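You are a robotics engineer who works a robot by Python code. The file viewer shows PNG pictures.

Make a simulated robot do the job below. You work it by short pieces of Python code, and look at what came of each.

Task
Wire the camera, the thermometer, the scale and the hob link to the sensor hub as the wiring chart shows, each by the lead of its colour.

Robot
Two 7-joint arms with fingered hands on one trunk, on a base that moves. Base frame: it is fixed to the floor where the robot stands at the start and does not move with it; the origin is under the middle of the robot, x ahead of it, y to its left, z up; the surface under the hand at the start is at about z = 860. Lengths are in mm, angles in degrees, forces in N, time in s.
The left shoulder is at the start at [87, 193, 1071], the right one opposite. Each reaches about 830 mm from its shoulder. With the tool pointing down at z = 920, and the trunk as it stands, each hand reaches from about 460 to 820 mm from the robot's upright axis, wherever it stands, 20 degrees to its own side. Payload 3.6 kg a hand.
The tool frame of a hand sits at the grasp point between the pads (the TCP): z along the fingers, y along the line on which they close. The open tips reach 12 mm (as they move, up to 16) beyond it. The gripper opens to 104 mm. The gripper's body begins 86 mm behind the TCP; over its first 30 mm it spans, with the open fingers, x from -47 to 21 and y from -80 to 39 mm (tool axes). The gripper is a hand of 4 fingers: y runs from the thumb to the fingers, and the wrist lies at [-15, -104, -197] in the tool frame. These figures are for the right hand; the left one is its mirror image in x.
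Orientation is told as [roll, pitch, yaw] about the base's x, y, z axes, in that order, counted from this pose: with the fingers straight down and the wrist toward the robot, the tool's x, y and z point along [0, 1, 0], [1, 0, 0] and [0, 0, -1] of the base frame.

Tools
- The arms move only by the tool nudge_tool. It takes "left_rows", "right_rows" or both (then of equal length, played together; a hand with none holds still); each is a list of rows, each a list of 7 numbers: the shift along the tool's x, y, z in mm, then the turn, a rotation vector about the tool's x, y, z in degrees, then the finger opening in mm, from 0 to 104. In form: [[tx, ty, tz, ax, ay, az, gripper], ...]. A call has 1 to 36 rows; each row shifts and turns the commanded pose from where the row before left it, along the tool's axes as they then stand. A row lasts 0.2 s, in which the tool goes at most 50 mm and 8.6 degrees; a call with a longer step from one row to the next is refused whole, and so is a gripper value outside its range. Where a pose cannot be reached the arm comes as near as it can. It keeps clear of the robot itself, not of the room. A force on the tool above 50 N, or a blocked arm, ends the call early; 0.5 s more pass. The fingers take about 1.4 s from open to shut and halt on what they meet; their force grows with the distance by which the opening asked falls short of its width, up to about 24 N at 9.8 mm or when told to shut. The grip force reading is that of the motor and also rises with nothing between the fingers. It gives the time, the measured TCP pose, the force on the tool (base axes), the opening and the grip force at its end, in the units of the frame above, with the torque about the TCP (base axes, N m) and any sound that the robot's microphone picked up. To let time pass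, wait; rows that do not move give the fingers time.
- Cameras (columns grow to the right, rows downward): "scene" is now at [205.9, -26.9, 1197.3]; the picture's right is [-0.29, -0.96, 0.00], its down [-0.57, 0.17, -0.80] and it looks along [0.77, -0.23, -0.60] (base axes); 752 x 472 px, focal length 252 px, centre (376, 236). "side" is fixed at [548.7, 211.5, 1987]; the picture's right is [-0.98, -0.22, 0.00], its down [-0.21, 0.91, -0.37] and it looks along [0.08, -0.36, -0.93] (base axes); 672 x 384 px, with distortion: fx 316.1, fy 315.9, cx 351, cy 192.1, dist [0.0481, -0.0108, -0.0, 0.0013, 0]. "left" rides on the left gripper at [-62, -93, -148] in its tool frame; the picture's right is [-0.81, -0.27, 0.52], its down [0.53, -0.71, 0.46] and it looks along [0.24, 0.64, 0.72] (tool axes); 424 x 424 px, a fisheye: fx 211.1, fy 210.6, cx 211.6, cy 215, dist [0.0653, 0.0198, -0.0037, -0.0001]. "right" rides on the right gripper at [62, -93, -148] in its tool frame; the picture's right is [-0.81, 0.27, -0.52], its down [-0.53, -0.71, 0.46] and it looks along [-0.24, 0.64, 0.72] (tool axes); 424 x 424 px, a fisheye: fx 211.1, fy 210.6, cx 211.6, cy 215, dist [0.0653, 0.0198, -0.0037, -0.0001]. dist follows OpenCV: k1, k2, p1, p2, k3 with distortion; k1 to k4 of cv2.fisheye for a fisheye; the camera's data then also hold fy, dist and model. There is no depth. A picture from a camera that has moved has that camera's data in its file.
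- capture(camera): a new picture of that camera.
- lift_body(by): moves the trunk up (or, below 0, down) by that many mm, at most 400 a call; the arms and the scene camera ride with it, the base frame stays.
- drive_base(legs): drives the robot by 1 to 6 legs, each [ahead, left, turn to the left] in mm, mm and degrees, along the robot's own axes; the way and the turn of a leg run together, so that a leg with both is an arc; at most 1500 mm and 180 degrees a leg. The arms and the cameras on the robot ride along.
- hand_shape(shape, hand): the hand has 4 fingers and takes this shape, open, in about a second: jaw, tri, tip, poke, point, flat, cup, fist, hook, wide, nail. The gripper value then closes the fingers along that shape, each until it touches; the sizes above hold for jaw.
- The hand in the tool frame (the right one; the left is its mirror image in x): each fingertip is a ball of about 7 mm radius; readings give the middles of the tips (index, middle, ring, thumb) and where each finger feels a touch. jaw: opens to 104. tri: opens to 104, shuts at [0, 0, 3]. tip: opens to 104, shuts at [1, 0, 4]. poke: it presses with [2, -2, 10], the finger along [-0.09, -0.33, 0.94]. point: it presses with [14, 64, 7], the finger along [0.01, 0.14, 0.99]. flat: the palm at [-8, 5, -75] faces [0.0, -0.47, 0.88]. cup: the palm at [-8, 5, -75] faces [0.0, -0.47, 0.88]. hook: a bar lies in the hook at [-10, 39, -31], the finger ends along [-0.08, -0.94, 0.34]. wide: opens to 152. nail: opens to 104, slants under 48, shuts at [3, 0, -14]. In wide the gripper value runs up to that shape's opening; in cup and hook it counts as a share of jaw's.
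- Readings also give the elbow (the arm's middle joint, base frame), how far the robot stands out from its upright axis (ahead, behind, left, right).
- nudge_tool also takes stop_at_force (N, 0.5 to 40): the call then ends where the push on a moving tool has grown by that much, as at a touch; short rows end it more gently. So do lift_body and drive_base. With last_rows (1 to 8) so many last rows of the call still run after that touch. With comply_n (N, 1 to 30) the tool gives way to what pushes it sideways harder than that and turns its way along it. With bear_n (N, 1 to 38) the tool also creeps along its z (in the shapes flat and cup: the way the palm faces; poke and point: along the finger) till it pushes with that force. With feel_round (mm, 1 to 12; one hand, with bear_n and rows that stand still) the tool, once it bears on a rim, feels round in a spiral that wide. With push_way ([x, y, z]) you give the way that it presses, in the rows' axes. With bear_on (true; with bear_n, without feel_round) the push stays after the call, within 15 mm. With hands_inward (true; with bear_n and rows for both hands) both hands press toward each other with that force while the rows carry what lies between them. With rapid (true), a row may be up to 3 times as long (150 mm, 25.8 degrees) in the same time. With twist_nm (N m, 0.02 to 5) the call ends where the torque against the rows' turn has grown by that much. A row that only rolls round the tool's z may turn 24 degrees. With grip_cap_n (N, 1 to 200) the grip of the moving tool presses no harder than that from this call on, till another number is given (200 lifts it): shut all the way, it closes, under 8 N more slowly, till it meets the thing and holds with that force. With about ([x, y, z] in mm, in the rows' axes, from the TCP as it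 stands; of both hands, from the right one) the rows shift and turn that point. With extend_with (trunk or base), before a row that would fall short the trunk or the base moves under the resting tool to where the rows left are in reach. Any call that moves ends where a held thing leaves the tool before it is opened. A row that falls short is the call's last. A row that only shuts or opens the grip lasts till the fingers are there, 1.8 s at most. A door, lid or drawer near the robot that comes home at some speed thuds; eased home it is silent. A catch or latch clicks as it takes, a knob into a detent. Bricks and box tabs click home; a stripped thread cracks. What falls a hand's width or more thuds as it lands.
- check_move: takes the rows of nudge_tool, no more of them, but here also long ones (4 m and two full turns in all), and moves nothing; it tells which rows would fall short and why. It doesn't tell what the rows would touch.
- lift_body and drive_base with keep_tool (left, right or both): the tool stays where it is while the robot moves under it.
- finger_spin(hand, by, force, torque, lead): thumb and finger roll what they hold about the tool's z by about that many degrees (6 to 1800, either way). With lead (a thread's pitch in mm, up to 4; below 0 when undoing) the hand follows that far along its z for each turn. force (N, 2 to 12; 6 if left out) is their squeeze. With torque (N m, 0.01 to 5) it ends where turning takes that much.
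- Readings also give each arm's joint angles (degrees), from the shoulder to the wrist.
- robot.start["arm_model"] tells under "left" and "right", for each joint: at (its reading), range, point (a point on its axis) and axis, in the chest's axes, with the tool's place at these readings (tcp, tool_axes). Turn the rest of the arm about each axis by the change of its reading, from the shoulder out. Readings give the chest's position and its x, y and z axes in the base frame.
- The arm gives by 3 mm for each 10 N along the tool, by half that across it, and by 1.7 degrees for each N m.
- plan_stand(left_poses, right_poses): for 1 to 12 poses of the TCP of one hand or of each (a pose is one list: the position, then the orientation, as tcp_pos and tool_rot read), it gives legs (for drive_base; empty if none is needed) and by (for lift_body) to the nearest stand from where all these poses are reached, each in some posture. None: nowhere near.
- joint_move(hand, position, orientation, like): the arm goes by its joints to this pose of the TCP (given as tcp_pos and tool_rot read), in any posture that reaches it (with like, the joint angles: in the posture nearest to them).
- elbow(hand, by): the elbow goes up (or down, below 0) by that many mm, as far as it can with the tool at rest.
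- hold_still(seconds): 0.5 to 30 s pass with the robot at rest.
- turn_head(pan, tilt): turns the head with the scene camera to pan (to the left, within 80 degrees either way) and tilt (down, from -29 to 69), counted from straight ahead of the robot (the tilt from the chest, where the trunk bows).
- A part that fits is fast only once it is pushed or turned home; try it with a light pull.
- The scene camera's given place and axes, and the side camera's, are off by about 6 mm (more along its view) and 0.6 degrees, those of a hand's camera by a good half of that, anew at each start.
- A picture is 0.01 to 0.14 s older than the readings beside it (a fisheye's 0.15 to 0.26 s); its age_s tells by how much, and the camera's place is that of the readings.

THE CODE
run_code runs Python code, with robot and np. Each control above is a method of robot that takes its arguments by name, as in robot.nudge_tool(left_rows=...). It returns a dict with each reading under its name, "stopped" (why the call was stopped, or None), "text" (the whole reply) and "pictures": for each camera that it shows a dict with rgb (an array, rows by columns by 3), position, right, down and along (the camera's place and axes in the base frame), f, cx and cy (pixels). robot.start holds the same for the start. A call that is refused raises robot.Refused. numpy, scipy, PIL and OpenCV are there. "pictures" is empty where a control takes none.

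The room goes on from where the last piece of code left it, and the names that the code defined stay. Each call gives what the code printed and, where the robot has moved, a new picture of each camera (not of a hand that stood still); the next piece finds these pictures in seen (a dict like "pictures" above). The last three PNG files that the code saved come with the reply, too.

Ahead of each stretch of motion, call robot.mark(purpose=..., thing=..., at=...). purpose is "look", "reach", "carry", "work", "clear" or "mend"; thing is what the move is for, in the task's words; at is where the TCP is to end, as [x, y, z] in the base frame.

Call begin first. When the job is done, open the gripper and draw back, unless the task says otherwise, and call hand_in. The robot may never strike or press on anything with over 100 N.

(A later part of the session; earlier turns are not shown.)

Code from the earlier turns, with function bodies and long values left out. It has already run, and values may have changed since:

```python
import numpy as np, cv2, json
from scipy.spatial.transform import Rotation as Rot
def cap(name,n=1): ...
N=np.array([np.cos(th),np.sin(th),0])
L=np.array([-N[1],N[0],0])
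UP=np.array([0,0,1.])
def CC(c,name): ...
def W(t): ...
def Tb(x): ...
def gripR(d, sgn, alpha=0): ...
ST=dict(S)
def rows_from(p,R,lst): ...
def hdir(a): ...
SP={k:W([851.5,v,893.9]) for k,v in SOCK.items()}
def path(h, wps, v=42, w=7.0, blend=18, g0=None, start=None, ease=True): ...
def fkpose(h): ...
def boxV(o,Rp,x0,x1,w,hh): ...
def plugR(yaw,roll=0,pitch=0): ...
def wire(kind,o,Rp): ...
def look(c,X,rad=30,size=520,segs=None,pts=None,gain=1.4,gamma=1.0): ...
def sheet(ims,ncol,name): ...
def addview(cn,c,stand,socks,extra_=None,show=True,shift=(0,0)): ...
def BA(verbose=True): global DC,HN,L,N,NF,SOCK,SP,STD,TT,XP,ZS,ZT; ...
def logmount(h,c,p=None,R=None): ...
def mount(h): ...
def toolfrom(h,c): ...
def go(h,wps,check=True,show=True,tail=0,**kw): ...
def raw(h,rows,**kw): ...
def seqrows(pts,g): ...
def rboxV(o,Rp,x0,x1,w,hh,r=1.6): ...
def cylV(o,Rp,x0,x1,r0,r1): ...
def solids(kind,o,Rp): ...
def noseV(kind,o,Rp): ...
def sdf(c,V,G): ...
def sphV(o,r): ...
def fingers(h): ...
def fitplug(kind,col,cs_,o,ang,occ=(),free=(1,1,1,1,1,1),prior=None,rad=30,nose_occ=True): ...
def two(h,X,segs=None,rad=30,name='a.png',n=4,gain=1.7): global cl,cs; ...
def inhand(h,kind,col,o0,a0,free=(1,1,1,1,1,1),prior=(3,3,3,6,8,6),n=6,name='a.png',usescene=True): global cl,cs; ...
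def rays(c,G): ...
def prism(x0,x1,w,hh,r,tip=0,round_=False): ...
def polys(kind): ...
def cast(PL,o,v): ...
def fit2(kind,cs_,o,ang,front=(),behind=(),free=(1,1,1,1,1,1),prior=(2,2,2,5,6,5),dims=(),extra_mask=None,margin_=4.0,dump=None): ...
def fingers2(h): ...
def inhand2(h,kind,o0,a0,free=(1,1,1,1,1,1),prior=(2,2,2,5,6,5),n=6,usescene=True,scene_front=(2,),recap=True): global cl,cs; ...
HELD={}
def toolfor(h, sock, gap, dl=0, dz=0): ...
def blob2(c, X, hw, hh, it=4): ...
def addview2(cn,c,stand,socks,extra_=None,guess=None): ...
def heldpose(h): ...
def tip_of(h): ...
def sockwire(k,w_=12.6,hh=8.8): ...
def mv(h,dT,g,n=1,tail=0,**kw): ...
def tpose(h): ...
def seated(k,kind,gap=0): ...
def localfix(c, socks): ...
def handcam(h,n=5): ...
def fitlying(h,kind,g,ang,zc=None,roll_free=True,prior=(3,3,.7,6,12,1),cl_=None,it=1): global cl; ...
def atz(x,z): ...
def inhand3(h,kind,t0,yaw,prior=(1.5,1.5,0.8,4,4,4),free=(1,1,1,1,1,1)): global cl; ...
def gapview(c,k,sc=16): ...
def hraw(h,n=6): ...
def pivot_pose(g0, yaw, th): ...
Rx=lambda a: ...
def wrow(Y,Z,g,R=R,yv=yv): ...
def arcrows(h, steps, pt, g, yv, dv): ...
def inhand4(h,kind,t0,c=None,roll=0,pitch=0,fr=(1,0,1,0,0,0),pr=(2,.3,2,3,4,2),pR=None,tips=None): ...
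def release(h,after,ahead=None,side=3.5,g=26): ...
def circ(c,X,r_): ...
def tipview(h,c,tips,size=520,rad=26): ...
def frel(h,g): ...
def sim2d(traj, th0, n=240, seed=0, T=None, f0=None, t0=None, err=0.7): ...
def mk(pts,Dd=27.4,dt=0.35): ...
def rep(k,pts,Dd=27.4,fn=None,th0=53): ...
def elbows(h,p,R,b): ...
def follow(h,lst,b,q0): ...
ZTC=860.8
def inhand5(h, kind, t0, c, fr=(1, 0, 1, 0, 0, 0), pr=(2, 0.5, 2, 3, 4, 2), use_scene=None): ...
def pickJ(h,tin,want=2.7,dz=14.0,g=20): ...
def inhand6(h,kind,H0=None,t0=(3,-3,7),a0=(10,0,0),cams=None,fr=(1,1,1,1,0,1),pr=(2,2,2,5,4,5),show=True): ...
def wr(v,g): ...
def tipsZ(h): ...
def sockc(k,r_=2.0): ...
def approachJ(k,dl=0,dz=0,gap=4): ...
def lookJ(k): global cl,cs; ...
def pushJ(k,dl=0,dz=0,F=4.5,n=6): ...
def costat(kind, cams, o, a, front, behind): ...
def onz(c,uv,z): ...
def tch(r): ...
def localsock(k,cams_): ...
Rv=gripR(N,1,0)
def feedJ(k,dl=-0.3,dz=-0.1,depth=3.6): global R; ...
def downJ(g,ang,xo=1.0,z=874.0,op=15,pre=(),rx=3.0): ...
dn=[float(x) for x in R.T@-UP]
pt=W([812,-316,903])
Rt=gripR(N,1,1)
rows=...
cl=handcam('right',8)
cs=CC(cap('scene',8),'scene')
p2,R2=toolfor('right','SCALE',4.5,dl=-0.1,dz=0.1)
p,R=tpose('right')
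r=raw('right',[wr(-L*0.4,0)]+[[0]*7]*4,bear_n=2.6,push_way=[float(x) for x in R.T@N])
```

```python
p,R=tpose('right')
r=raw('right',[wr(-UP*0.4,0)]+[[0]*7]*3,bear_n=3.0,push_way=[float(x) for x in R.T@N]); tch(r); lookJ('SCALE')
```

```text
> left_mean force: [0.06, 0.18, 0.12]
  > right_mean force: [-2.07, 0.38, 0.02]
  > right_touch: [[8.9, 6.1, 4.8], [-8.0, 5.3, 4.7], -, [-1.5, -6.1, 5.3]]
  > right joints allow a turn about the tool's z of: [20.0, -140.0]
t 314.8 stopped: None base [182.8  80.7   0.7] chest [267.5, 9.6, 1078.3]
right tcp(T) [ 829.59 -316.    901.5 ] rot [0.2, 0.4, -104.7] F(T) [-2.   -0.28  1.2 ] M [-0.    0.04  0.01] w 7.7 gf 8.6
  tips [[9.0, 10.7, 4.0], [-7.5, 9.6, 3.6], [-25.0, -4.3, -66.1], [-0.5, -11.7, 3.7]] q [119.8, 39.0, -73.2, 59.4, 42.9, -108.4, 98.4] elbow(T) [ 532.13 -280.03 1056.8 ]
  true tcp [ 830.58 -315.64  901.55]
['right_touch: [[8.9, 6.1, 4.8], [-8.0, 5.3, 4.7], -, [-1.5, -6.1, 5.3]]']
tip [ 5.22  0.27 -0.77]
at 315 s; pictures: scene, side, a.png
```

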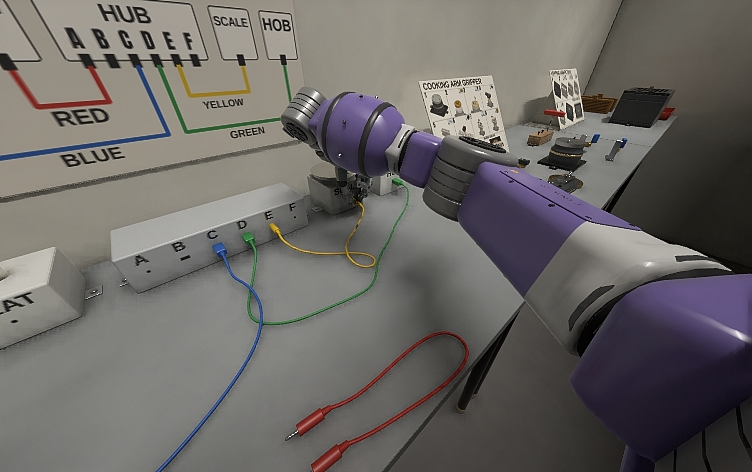

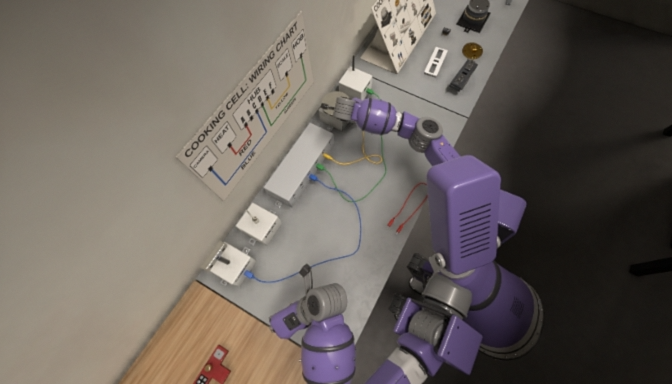

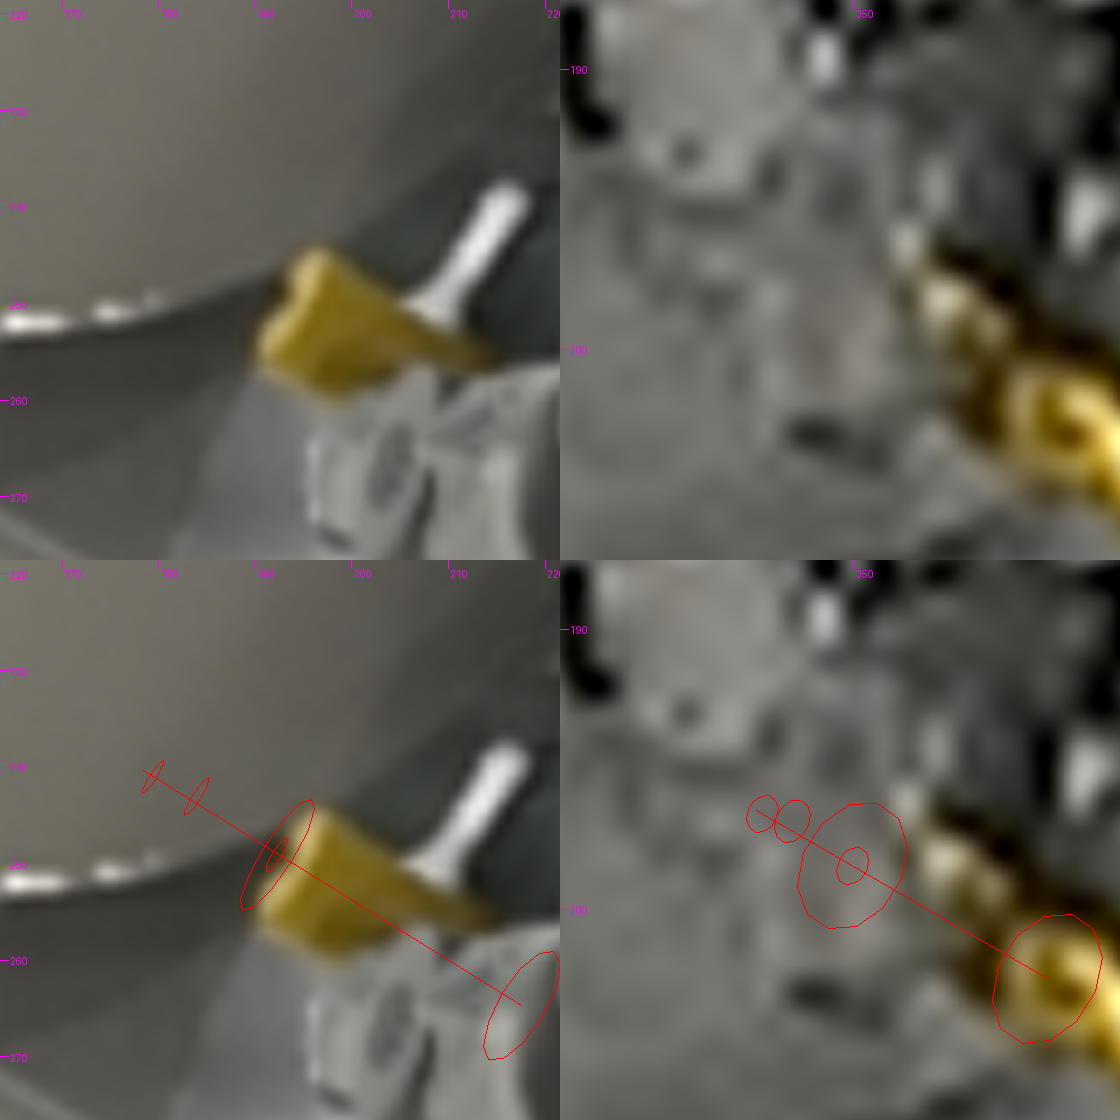

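```python
def hang(k,a=7,op=18):
    p,R=tpose('right'); P=SP[k]+N*2; F=Tb(ST['right_wrist_force'])
    def at(a_): 
        Q=Rot.from_rotvec(-L*np.radians(a_)).as_matrix(); return P+Q@(p-P),Q@R
    rows=rows_from(p,R,[at(a/2)+(0,),at(a)+(0,),at(a)+(0,)])
    rows+=[[float(x) for x in at(a)[1].T@(-N*0.6)]+[0,0,0,op*0.6],[0,0,0,0,0,0,op],[0,0,0,0,0,0,op],[0,0,0,0,0,0,op]]
    r=raw('right',rows); tch(r); return r
def fithang(k,pits=(6,10,14),yaw0=0):
    global cs,cl
    cs=CC(cap('scene',10),'scene'); cl=handcam('right',8); F=fingers2('right'); p,R=tpose('right'); ims=[]; out={}
    for pit in pits:
        yaw=yaw0; s=24.3
        for it in range(2):
            Rp=plugR(yaw,0,pit); o=SP[k]-Rp[:,0]*s
            o2,a2,cst,_=fit2('J',[cl],o,[yaw,0,pit],front=[[F[2]]],behind=[F[:2]],free=(1,1,0,1,0,0),prior=(3,3,3,8,1,8))
            Rp=plugR(*a2); s=(SP[k]-o2)@N/(Rp[:,0]@N); cr=Tb(o2+Rp[:,0]*s-SP[k])
            yaw=np.degrees(np.arctan2(-Tb(o2-SP[k])[1],-Tb(o2-SP[k])[0]))
        print(pit,Tb(o2-SP[k]),np.round(a2,1),round(cst),'cross',cr,'yaw by pivot',round(yaw,1),'in tool',(R.T@(o2-p)).round(2)); out[pit]=(o2,a2)
        ims+=[look(c,SP[k]-N*24,size=450,rad=34,gain=g_,gamma=0.8,segs=sockc(k)+wire('J',o2,Rp)) for c,g_ in [(cl,1.4),(cs,1.9)]]
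    sheet(ims,2,'a.png'); return out
r=hang('SCALE'); HG=fithang('SCALE')
```

```text
> left_mean force: [-0.27, -0.37, 0.06]
  > right_mean force: [0.14, 0.23, 0.06]
  > right joints allow a turn about the tool's z of: [40.0, -150.0]
t 316.9 stopped: None base [182.9  80.7   0.7] chest [267.8, 9.6, 1078.3]
right tcp(T) [ 829.88 -315.91  897.6 ] rot [7.3, -0.1, -104.5] F(T) [-0.13  0.8   0.6 ] M [-0.02 -0.02  0.01] w 17.3 gf 0.1
  tips [[8.9, 16.3, 4.4], [-9.1, 15.4, 4.0], [-25.2, -6.7, -55.8], [0.2, -15.6, 2.6]] q [116.7, 44.1, -71.2, 69.8, 41.6, -106.2, 105.6] elbow(T) [ 516.73 -303.85 1043.  ]
  true tcp [ 830.56 -315.64  898.17]
[]
6 [-23.75  -0.49  -2.5 ] [3.6 0.  6. ] 966 cross [ 0.    0.99 -0.  ] yaw by pivot 1.2 in tool [-0.58  0.68  4.97]
10 [-23.53   0.26  -4.18] [ 0.1  0.  10. ] 862 cross [ 0.    0.29 -0.03] yaw by pivot -0.6 in tool [-0.55 -0.06  6.66]
14 [-23.4   -0.8   -5.85] [ 2.9  0.  14. ] 816 cross [ 0.    0.39 -0.  ] yaw by pivot 2.0 in tool [-0.67  1.01  8.33]
at 317 s; pictures: scene, right, side, a.png
```

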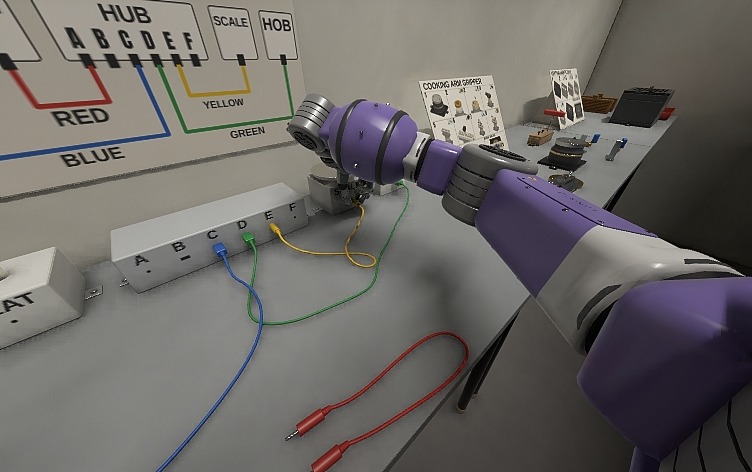

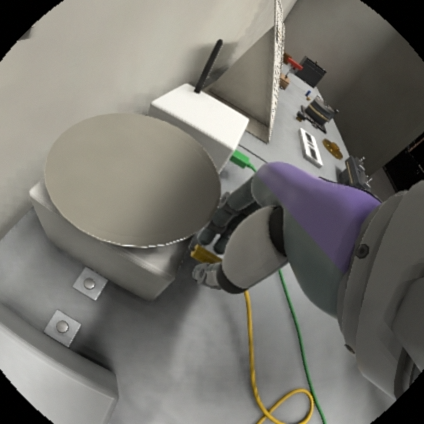

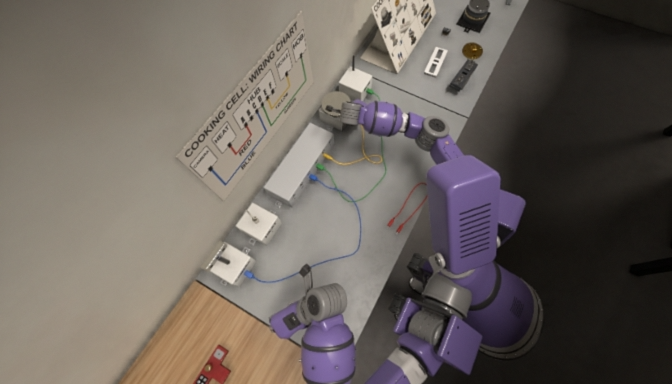

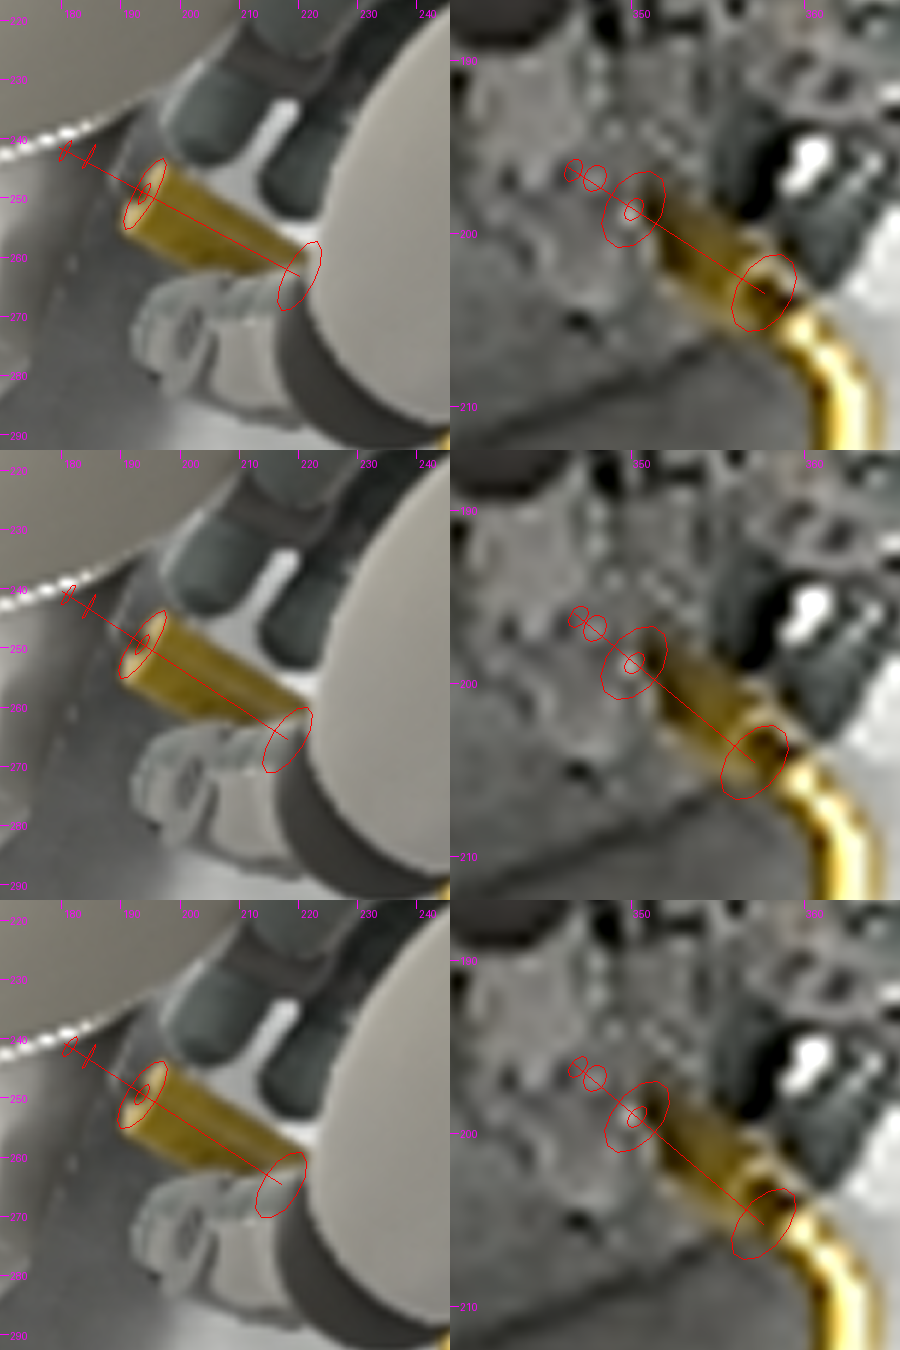

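```python
def deepgrip(k,yaw,pit,s,rel=6.5,t=(2.5,0.6,0.8)):
    global R
    Rp=plugR(yaw,0,pit); o=SP[k]-Rp[:,0]*s; Rg=gripR(hdir(yaw),1,pit+rel); pg=o-Rg@np.array(t)
    r=go('right',[(pg,Rg,18)],v=4,w=4,tail=1); tch(r)
    p,R=tpose('right'); e=pg-p; print('left over',Tb(e))
    if 'right_touch' in r['text']: print('touching: not closed'); return r
    r=raw('right',[wr(e*0.8,14),[0,0,0,0,0,0,10],[0,0,0,0,0,0,4],[0]*7,[0]*7],grip_cap_n=200); tch(r); return r
r=deepgrip('SCALE',0,8.5,23.9); HG=fithang('SCALE',pits=(4,8,12),yaw0=2)
```

```text
> right joints allow a turn about the tool's z of: [50.0, -170.0]
t 318.0 stopped: None base [182.9  80.7   0.7] chest [267.7, 9.6, 1078.3]
right tcp(T) [ 827.69 -315.2   893.6 ] rot [14.8, 0.1, -106.4] F(T) [ 0.63 -0.02 -0.2 ] M [ 0.02 -0.04 -0.03] w 17.2 gf 0.0
  tips [[8.9, 16.3, 4.4], [-9.1, 15.4, 4.0], [-25.6, -7.0, -54.6], [0.2, -15.6, 2.6]] q [113.1, 48.4, -69.2, 78.7, 40.0, -104.3, 114.4] elbow(T) [ 500.74 -322.84 1034.1 ]
  true tcp [ 828.1  -315.31  893.23] err [-0.03 -0.07  0.97] rot err [0.05 0.26 0.03]
[]
left over [ 0.03  0.07 -0.97]
  > left_mean force: [-0.09, 0.34, 0.03]
  > right_mean force: [-0.97, 0.23, -0.05]
  > right_touch: [[8.8, 7.0, -3.9], -, -, -]
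  > right joints allow a turn about the tool's z of: [60.0, -170.0]
t 319.7 stopped: None base [182.8  80.7   0.7] chest [267.6, 9.5, 1078.3]
right tcp(T) [ 827.09 -315.28  891.2 ] rot [14.7, 0.1, -106.5] F(T) [-2.54 -1.27  0.  ] M [ 0.01 -0.01 -0.01] w 7.6 gf 17.8
  tips [[8.5, 9.5, 3.6], [-8.9, 6.0, 0.5], [-25.1, -4.5, -65.0], [0.3, -0.9, -1.5]] q [113.0, 48.3, -69.2, 78.5, 40.0, -104.2, 114.5] elbow(T) [ 501.06 -320.03 1032.  ]
  true tcp [ 826.99 -315.1   891.1 ]
['right_touch: [[8.8, 7.0, -3.9], -, -, -]']
4 [-24.43  -3.49  -1.77] [14.6  0.   4. ] 636 cross [-0.    2.85 -0.01] yaw by pivot 8.1 in tool [ 3.59  4.23 -1.97]
8 [-24.85  -2.78  -3.5 ] [10.  0.  8.] 541 cross [0.   1.6  0.04] yaw by pivot 6.4 in tool [ 2.74  3.52 -0.4 ]
12 [-24.61  -1.85  -5.14] [ 4.1  0.  12. ] 560 cross [ 0.   -0.09  0.1 ] yaw by pivot 4.3 in tool [2.55 2.6  1.25]
at 320 s; pictures: scene, right, side, a.png
```

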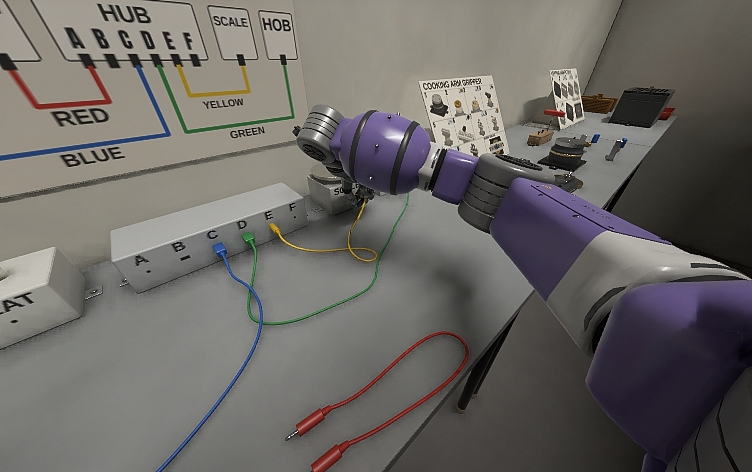

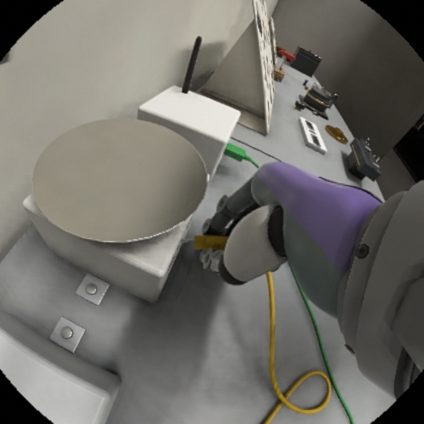

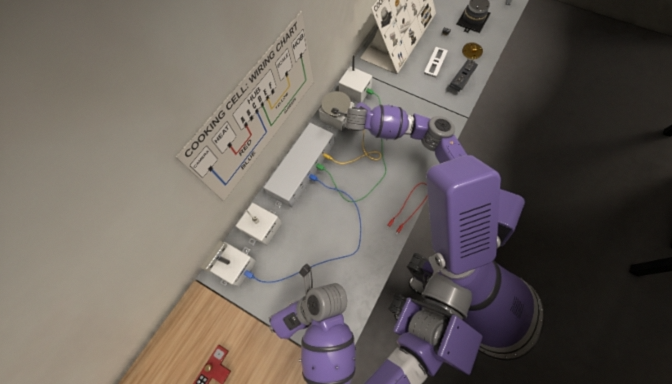

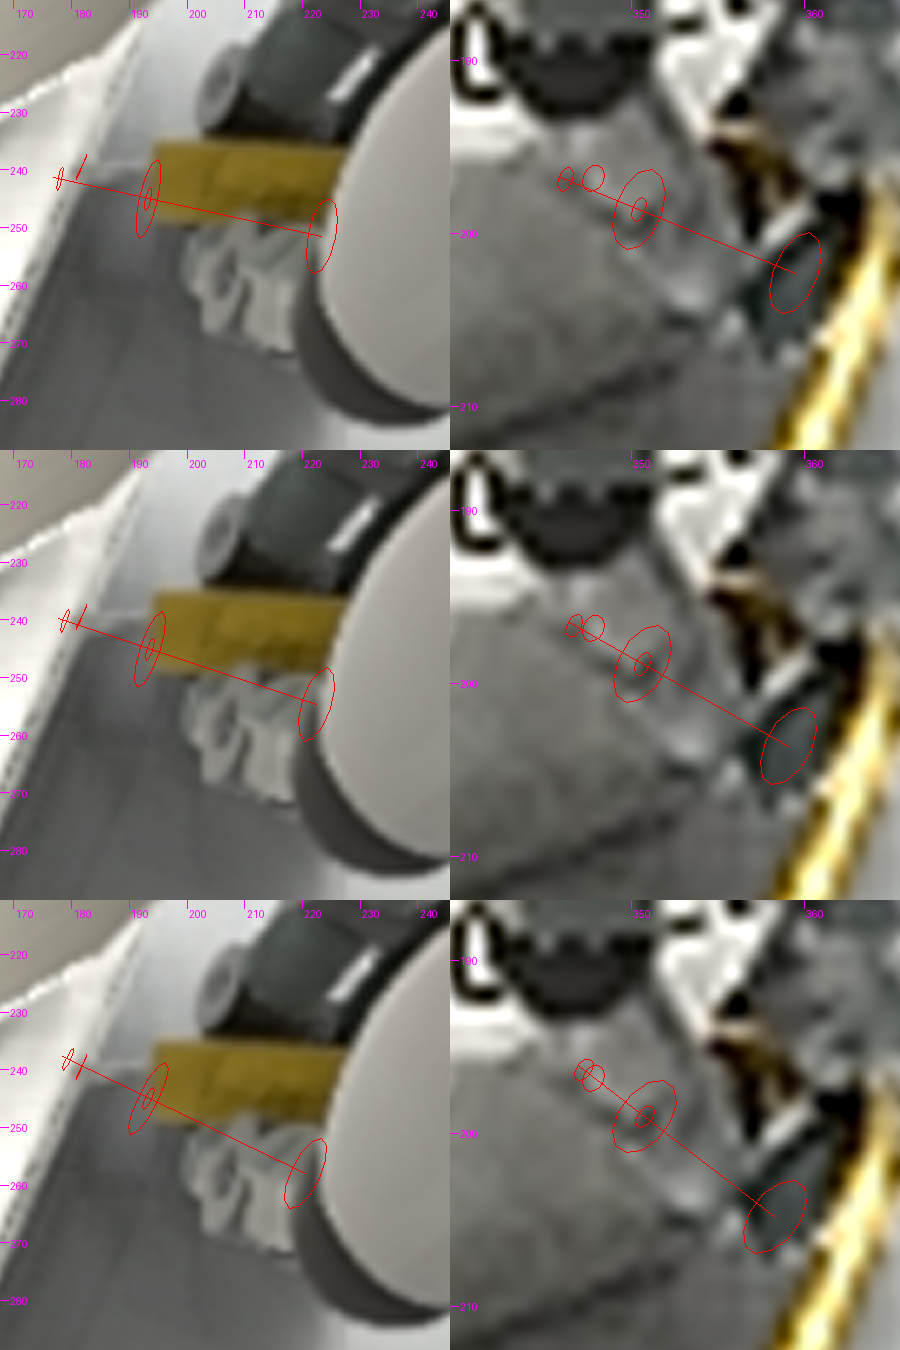

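```python
p,R=tpose('right'); ims=[]
for pit,yaw in ((-6,18),(-14,13),(-22,8)):
    Rp=plugR(yaw,0,pit); o=SP['SCALE']-Rp[:,0]*25
    o2,a2=o,[yaw,0,pit]
    for it in range(2): o2,a2,cst,_=fit2('J',[cl],o2,a2,front=[[]],behind=[fingers2('right')[:2]],free=(1,1,0,1,0,0),prior=(3,3,3,8,1,8))
    Rp=plugR(*a2); s=(SP['SCALE']-o2)@N/(Rp[:,0]@N); print(pit,np.round(a2,1),round(cst),'s',round(s,1),'cross',Tb(o2+Rp[:,0]*s-SP['SCALE']),'in tool',(R.T@(o2-p)).round(1))
    ims+=[look(c,SP['SCALE']-N*24+UP*4,size=450,rad=36,gain=g_,gamma=0.8,segs=sockc('SCALE')+wire('J',o2,Rp)) for c,g_ in [(cl,1.4),(cs,1.9)]]
sheet(ims,2,'a.png')
```

```text
-6 [23.  0. -6.] 1250 s 24.8 cross [-0.    1.92  0.02] in tool [ 6.3  8.4 -5.8]
-14 [ 19.2   0.  -14. ] 1452 s 24.8 cross [-0.    2.68  0.04] in tool [ 7.2  6.  -9.1]
-22 [  9.1   0.  -22. ] 1489 s 25.4 cross [ 0.    0.74 -0.15] in tool [  7.5   3.7 -12.4]
at 320 s; pictures: a.png
```

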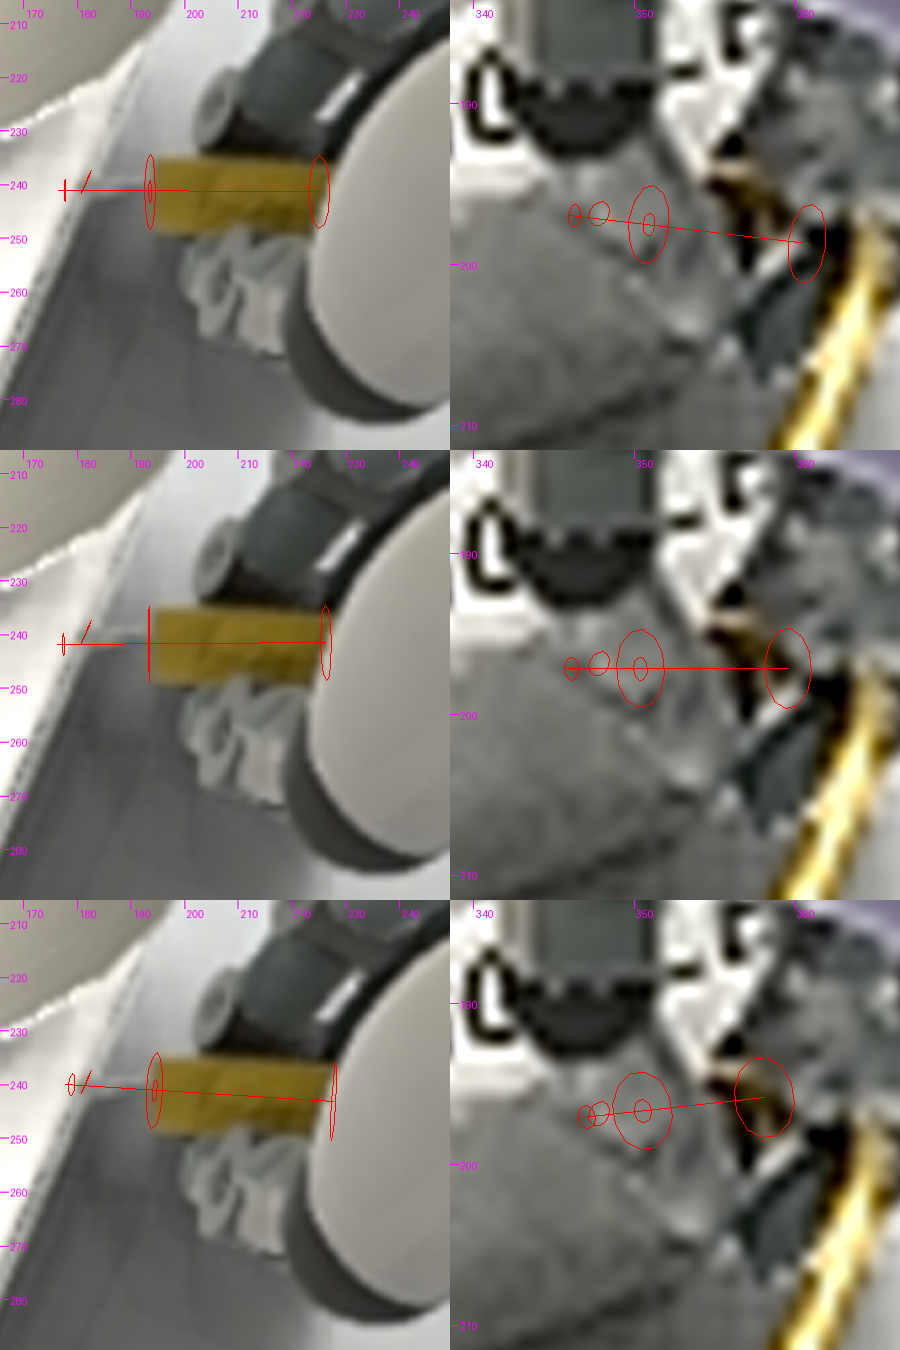

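```python
robot.mark(purpose='mend',thing='yellow lead, plug in the scale',at=[float(x) for x in tpose('right')[0]+UP*3])
p,R=tpose('right')
r=raw('right',[wr(N*0.3,o_) for o_ in (4,7,10,13)]+[wr(UP*1.2,17),wr(UP*1.5,17),wr(0*UP,17),wr(0*UP,17)]); tch(r)
HG=fithang('SCALE',pits=(5,10,15),yaw0=2)
```

```text
> left_mean force: [0.39, 0.09, 0.03]
  > right_mean force: [0.71, 0.4, -0.01]
  > right joints allow a turn about the tool's z of: [50.0, -170.0]
t 321.8 stopped: None base [182.9  80.7   0.7] chest [267.8, 9.6, 1078.3]
right tcp(T) [ 828.7  -314.38  894.8 ] rot [14.7, 0.1, -106.4] F(T) [-0.31 -0.72  0.1 ] M [ 0.   -0.01  0.02] w 16.9 gf 0.1
  tips [[8.6, 14.8, 3.9], [-8.7, 16.3, 3.6], [-24.8, -6.4, -54.7], [0.2, -16.5, 3.3]] q [113.3, 48.0, -69.1, 78.0, 39.9, -104.3, 114.1] elbow(T) [ 501.28 -321.12 1032.5 ]
  true tcp [ 829.5  -314.46  894.73]
[]
5 [-26.29   2.55  -2.31] [-2.8  0.   5. ] 767 cross [-0.    1.27 -0.01] yaw by pivot -5.5 in tool [-1.71 -1.16  0.97]
10 [-25.99   1.2   -4.52] [-0.  0. 10.] 748 cross [0.   1.18 0.06] yaw by pivot -2.6 in tool [-1.98  0.2   3.18]
15 [-25.25  -0.16  -6.71] [ 3.  0. 15.] 703 cross [0.   1.18 0.07] yaw by pivot 0.4 in tool [-1.82  1.56  5.48]
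at 322 s; pictures: scene, right, side, a.png
```

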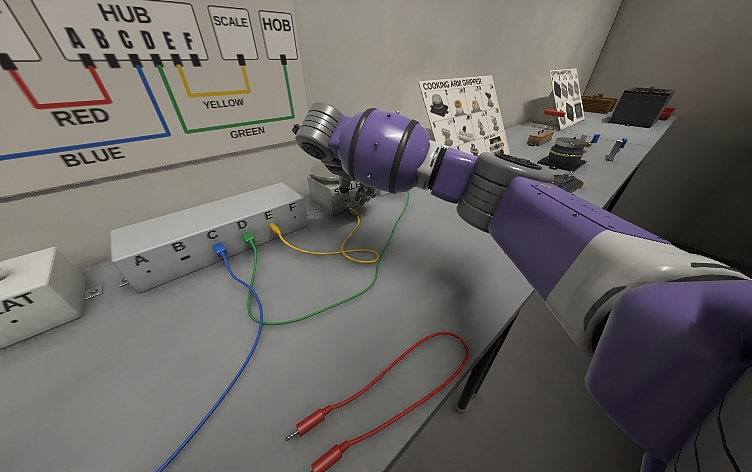

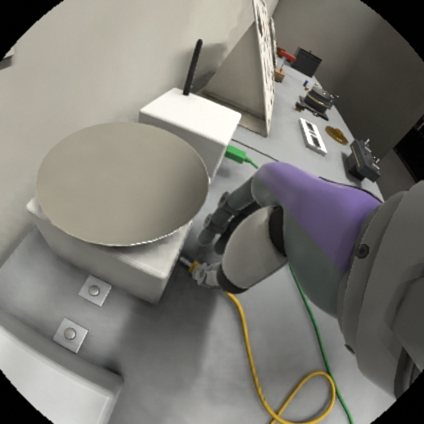

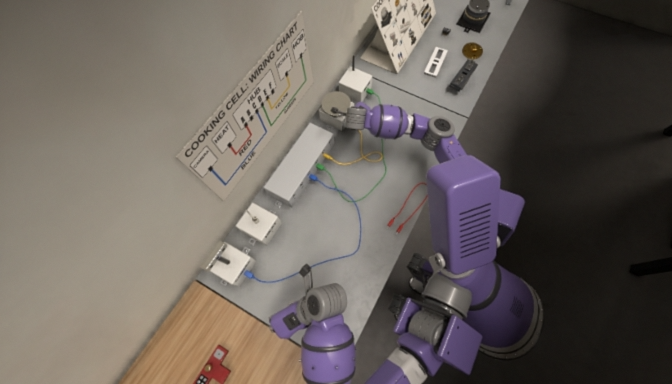

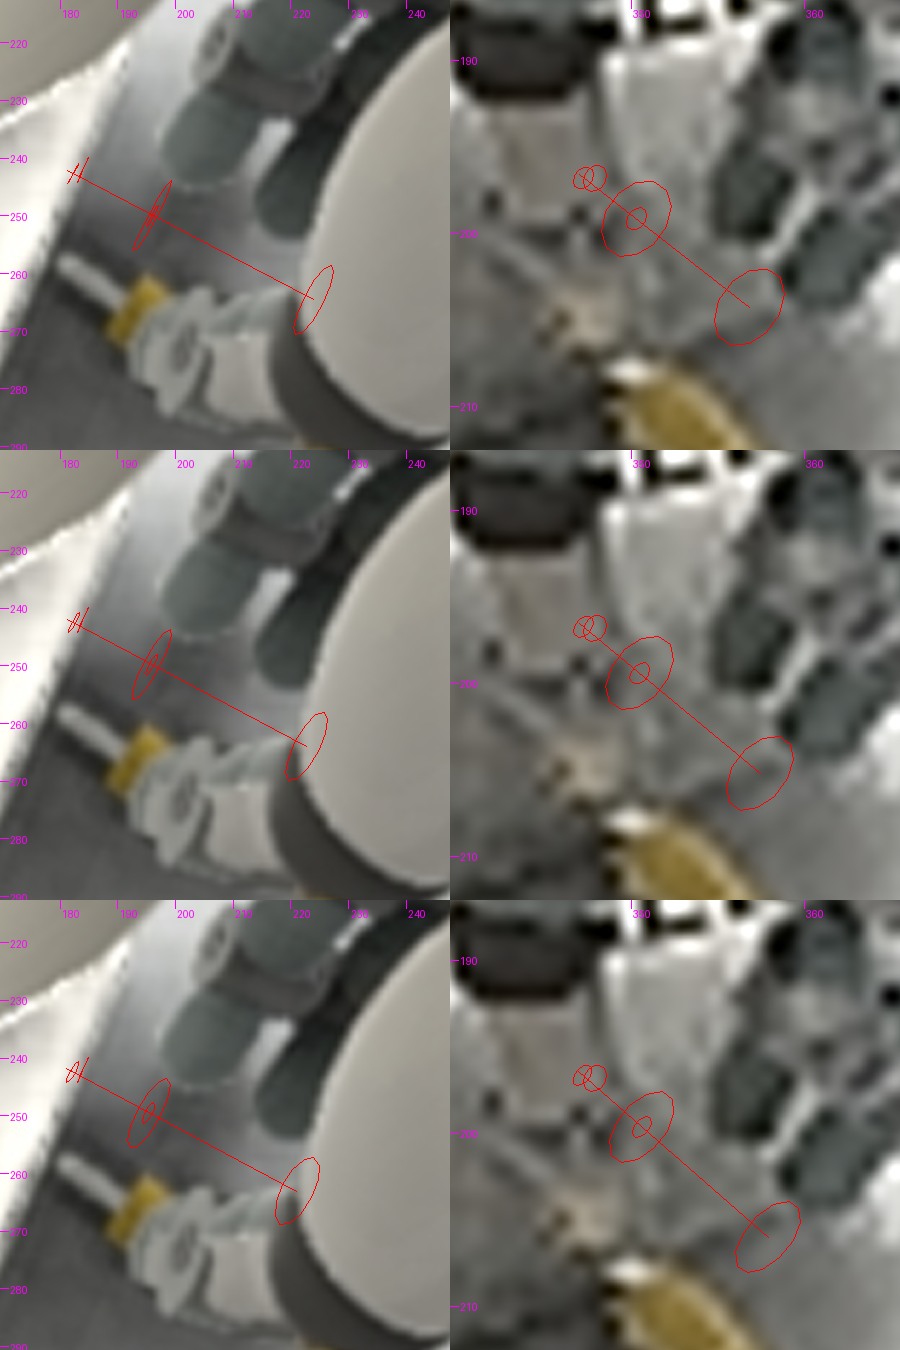

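```python
a_=onz(cl,[193,266],ZTC+6); t_=onz(cl,[180,258],ZTC+6); print(Tb(a_),Tb(t_))
d=Tb(t_-a_); ang=[np.degrees(np.arctan2(d[1],d[0])),0,0]; g=a_-plugR(*ang)[:,0]*14; F=fingers2('right')
for i in range(3): g,ang,cst,_=fit2('J',[cl,cs],g,ang,front=[F,F],behind=[[],[]],free=(1,1,0,1,0,0),prior=(5,5,1,10,1,1),dump='b.png')
print(Tb(g),ang,cst,'tip',Tb(g+plugR(*ang)[:,0]*28.5))
sheet([look(c,g,size=500,rad=45,gain=1.5,gamma=0.8,segs=sg) for sg in (None,wire('J',g,plugR(*ang))) for c in (cl,cs)],2,'a.png')
```

```text
[ 837.45 -312.01  866.8 ] [ 852.12 -314.5   866.8 ]
[ 825.56 -309.48  866.8 ] [-13.11   0.     0.  ] 431.88612082249006 tip [ 853.31 -315.94  866.8 ]
at 322 s; pictures: b.png, a.png
```

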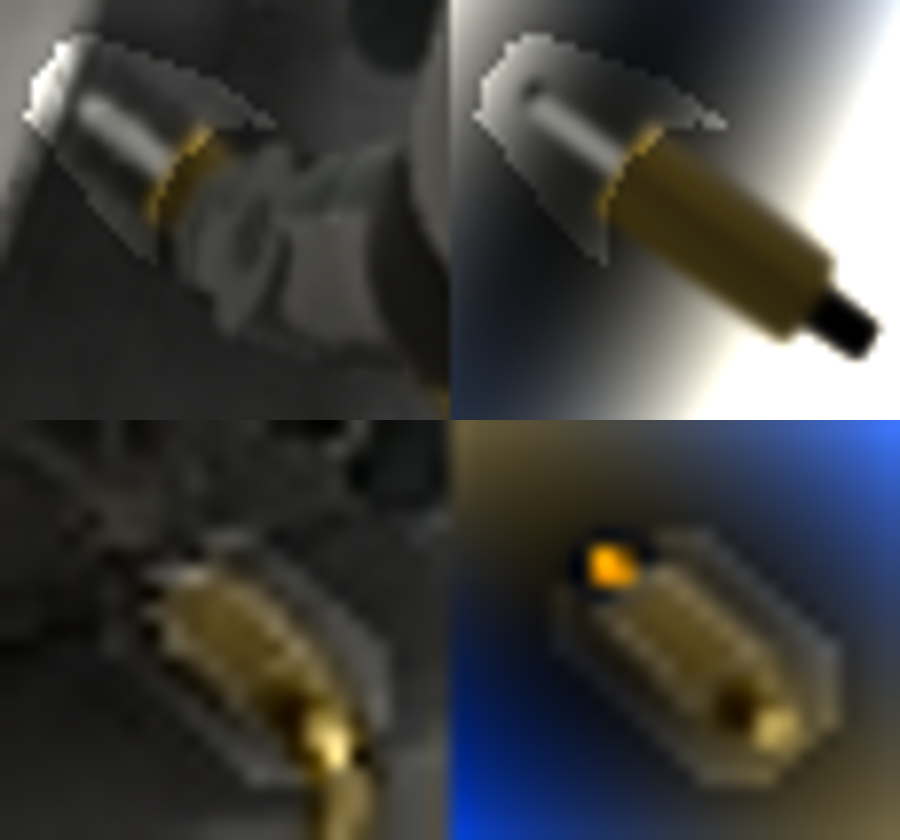

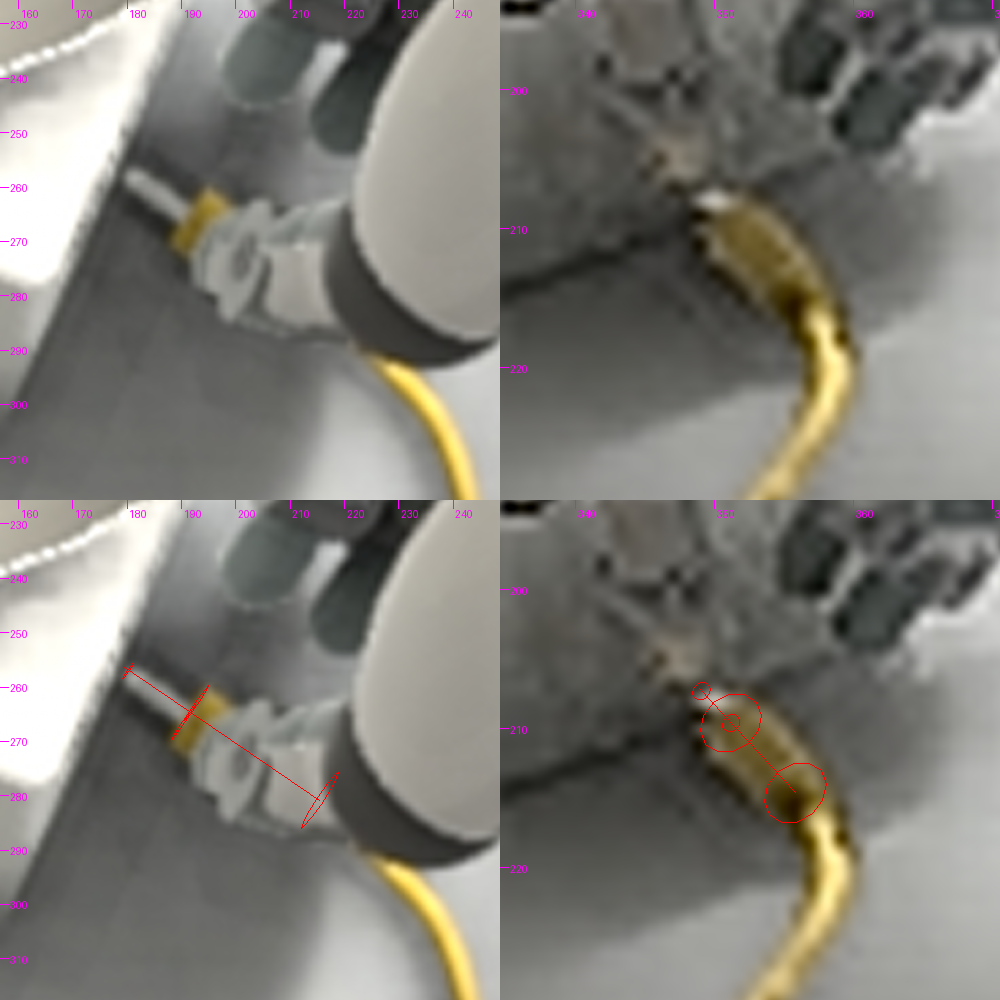

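```python
g=W([824.6,-309.4,866.8]); ang=[-12,0,0]
robot.mark(purpose='mend',thing='yellow lead, second plug on the table',at=[float(x) for x in atz(g,872)])
r=downJ(g,ang,xo=1.2,pre=(16,),rx=2.0); tipsZ('right')
cl=handcam('right',8); cs=CC(cap('scene',8),'scene')
sheet([look(c,g,size=500,rad=40,gain=1.6,gamma=0.8,segs=sg) for sg in (None,wire('J',g,plugR(*ang))) for c in (cl,cs)],2,'a.png')
```

```text
> right joints allow a turn about the tool's z of: [20.0, -160.0]
t 323.3 stopped: None base [182.9  80.7   0.7] chest [267.8, 9.6, 1078.3]
right tcp(T) [ 823.31 -310.24  872.8 ] rot [0.4, 2.1, -118.4] F(T) [-0.28  0.23  0.2 ] M [-0.02  0.01  0.02] w 15.6 gf 0.1
  tips [[8.6, 14.8, 3.9], [-9.7, 14.9, 4.1], [-24.8, -6.4, -54.7], [0.5, -15.6, 3.1]] q [116.6, 34.9, -69.9, 52.3, 42.0, -112.2, 108.7] elbow(T) [ 544.93 -262.61 1040.1 ]
  true tcp [ 823.82 -309.93  873.2 ] err [ 0.55 -0.04 -0.78] rot err [ 0.09 -0.39 -0.  ]
  > left_mean force: [0.03, -0.06, 0.0]
  > right_mean force: [0.07, -0.81, 7.7]
  > right_touch: [[4.8, 15.1, 12.4], [-12.2, 11.6, 10.6], -, -]
  > right joints allow a turn about the tool's z of: [20.0, -160.0]
t 324.5 stopped: None base [182.9  80.7   0.7] chest [268.0, 9.8, 1078.9]
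right tcp(T) [ 822.79 -310.6   871.4 ] rot [0.7, 1.8, -118.3] F(T) [ 0.32 -0.01  9.9 ] M [-0.14  0.    0.  ] w 14.3 gf 0.0
  tips [[9.4, 12.7, 3.8], [-7.6, 13.8, 3.8], [-24.8, -6.4, -54.7], [0.5, -15.6, 3.1]] q [116.3, 35.1, -69.8, 52.5, 41.6, -111.8, 108.9] elbow(T) [ 544.27 -263.53 1037.4 ]
  true tcp [ 823.47 -311.56  872.  ]
['right_touch: [[4.8, 15.1, 12.4], [-12.2, 11.6, 10.6], -, -]']
tips [[830.1, -325.8, 867.9], [813.3, -323.4, 867.7], [827.2, -296.3, 869.4]]
at 325 s; pictures: scene, right, side, a.png
```

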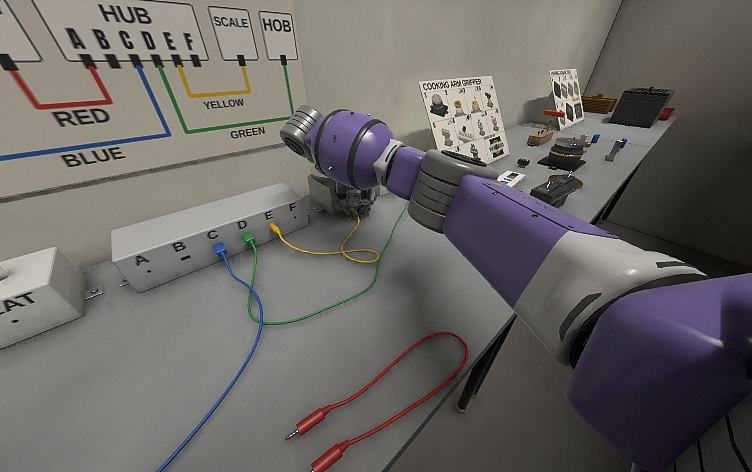

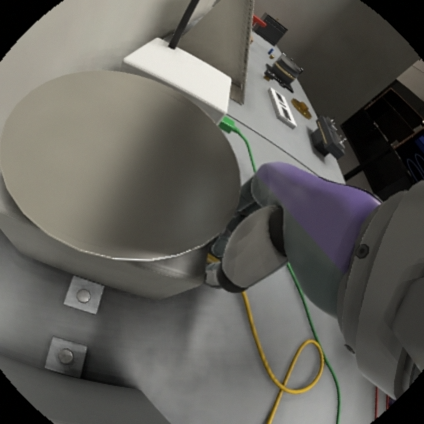

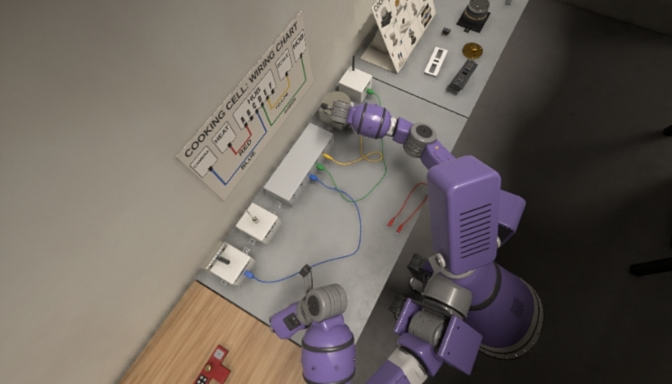

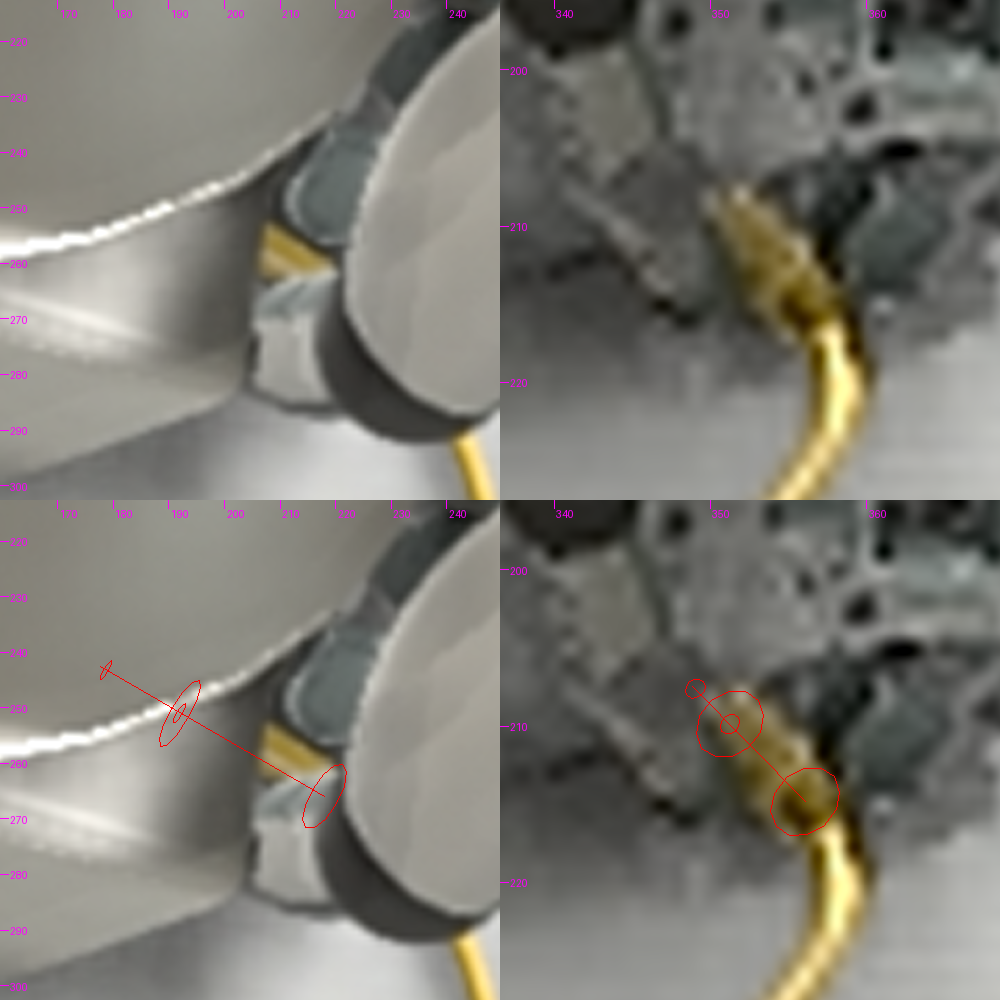

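```python
p,R=tpose('right'); dn=[float(x) for x in R.T@-UP]
r=raw('right',[[0]*7]*2,bear_n=8,push_way=dn,grip_cap_n=8); tch(r)
p,R=tpose('right'); pt=W([812,-316,903]); Rt=gripR(N,1,1)
rows=rows_from(p-UP*3,R,[(p+UP*2,R,0),(p+UP*9-N*2,R,0)])+path('right',[(pt,Rt,0)],start=(p+UP*9-N*2,R),g0=0,v=8,w=3)+[[0]*7]
r=raw('right',rows); tch(r)
cl=handcam('right',8); cs=CC(cap('scene',8),'scene')
H=inhand6('right','J',t0=(0.5,-0.3,6.3),a0=(-1,0,-1),cams=[cl,cs])
```

```text
> left_mean force: [-0.18, -0.26, -0.08]
  > right_mean force: [-1.46, -1.06, 7.41]
  > right_touch: [[6.6, 9.7, 9.7], [-9.2, 4.5, 5.4], -, [0.0, -6.3, 5.4]]
  > right joints allow a turn about the tool's z of: [20.0, -160.0]
t 326.0 stopped: None base [182.9  80.7   0.7] chest [268.0, 9.6, 1078.9]
right tcp(T) [ 822.71 -312.08  872.2 ] rot [0.7, 1.8, -118.4] F(T) [-0.97 -0.6   7.6 ] M [-0.08 -0.02 -0.03] w 5.9 gf 8.2
  tips [[9.2, 10.9, 3.9], [-8.6, 10.1, 3.8], [-24.4, -5.4, -63.2], [-0.6, -11.0, 3.3]] q [116.3, 35.1, -69.8, 52.6, 41.6, -112.0, 108.9] elbow(T) [ 542.78 -262.72 1041.3 ]
  true tcp [ 822.95 -311.99  872.21]
['right_touch: [[6.6, 9.7, 9.7], [-9.2, 4.5, 5.4], -, [0.0, -6.3, 5.4]]']
  > right_touch: [[9.5, 5.4, 5.8], [-8.2, 5.0, 4.7], -, [-0.3, -5.5, 4.8]]
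  > right joints allow a turn about the tool's z of: [30.0, -150.0]
t 327.9 stopped: None base [182.9  80.7   0.7] chest [268.7, 8.9, 1079.0]
right tcp(T) [ 810.94 -313.88  904.1 ] rot [0.7, 0.3, -106.5] F(T) [ 0.71  0.42 -0.2 ] M [-0.03  0.02  0.  ] w 5.7 gf 8.5
  tips [[9.2, 10.9, 3.9], [-8.6, 10.1, 3.8], [-25.1, -4.7, -65.2], [-0.6, -11.0, 3.3]] q [117.1, 42.2, -69.4, 67.1, 41.7, -112.9, 101.8] elbow(T) [ 523.89 -296.64 1043.1 ]
  true tcp [ 811.59 -313.54  903.92]
['right_touch: [[9.5, 5.4, 5.8], [-8.2, 5.0, 4.7], -, [-0.3, -5.5, 4.8]]']
in tool [1.8  1.09 7.33] yaw,roll,pitch [4.8 0.  1. ] cost 314 tip [30.19 -1.28  6.81]
at 328 s; pictures: scene, right, side, b.png, a.png
```

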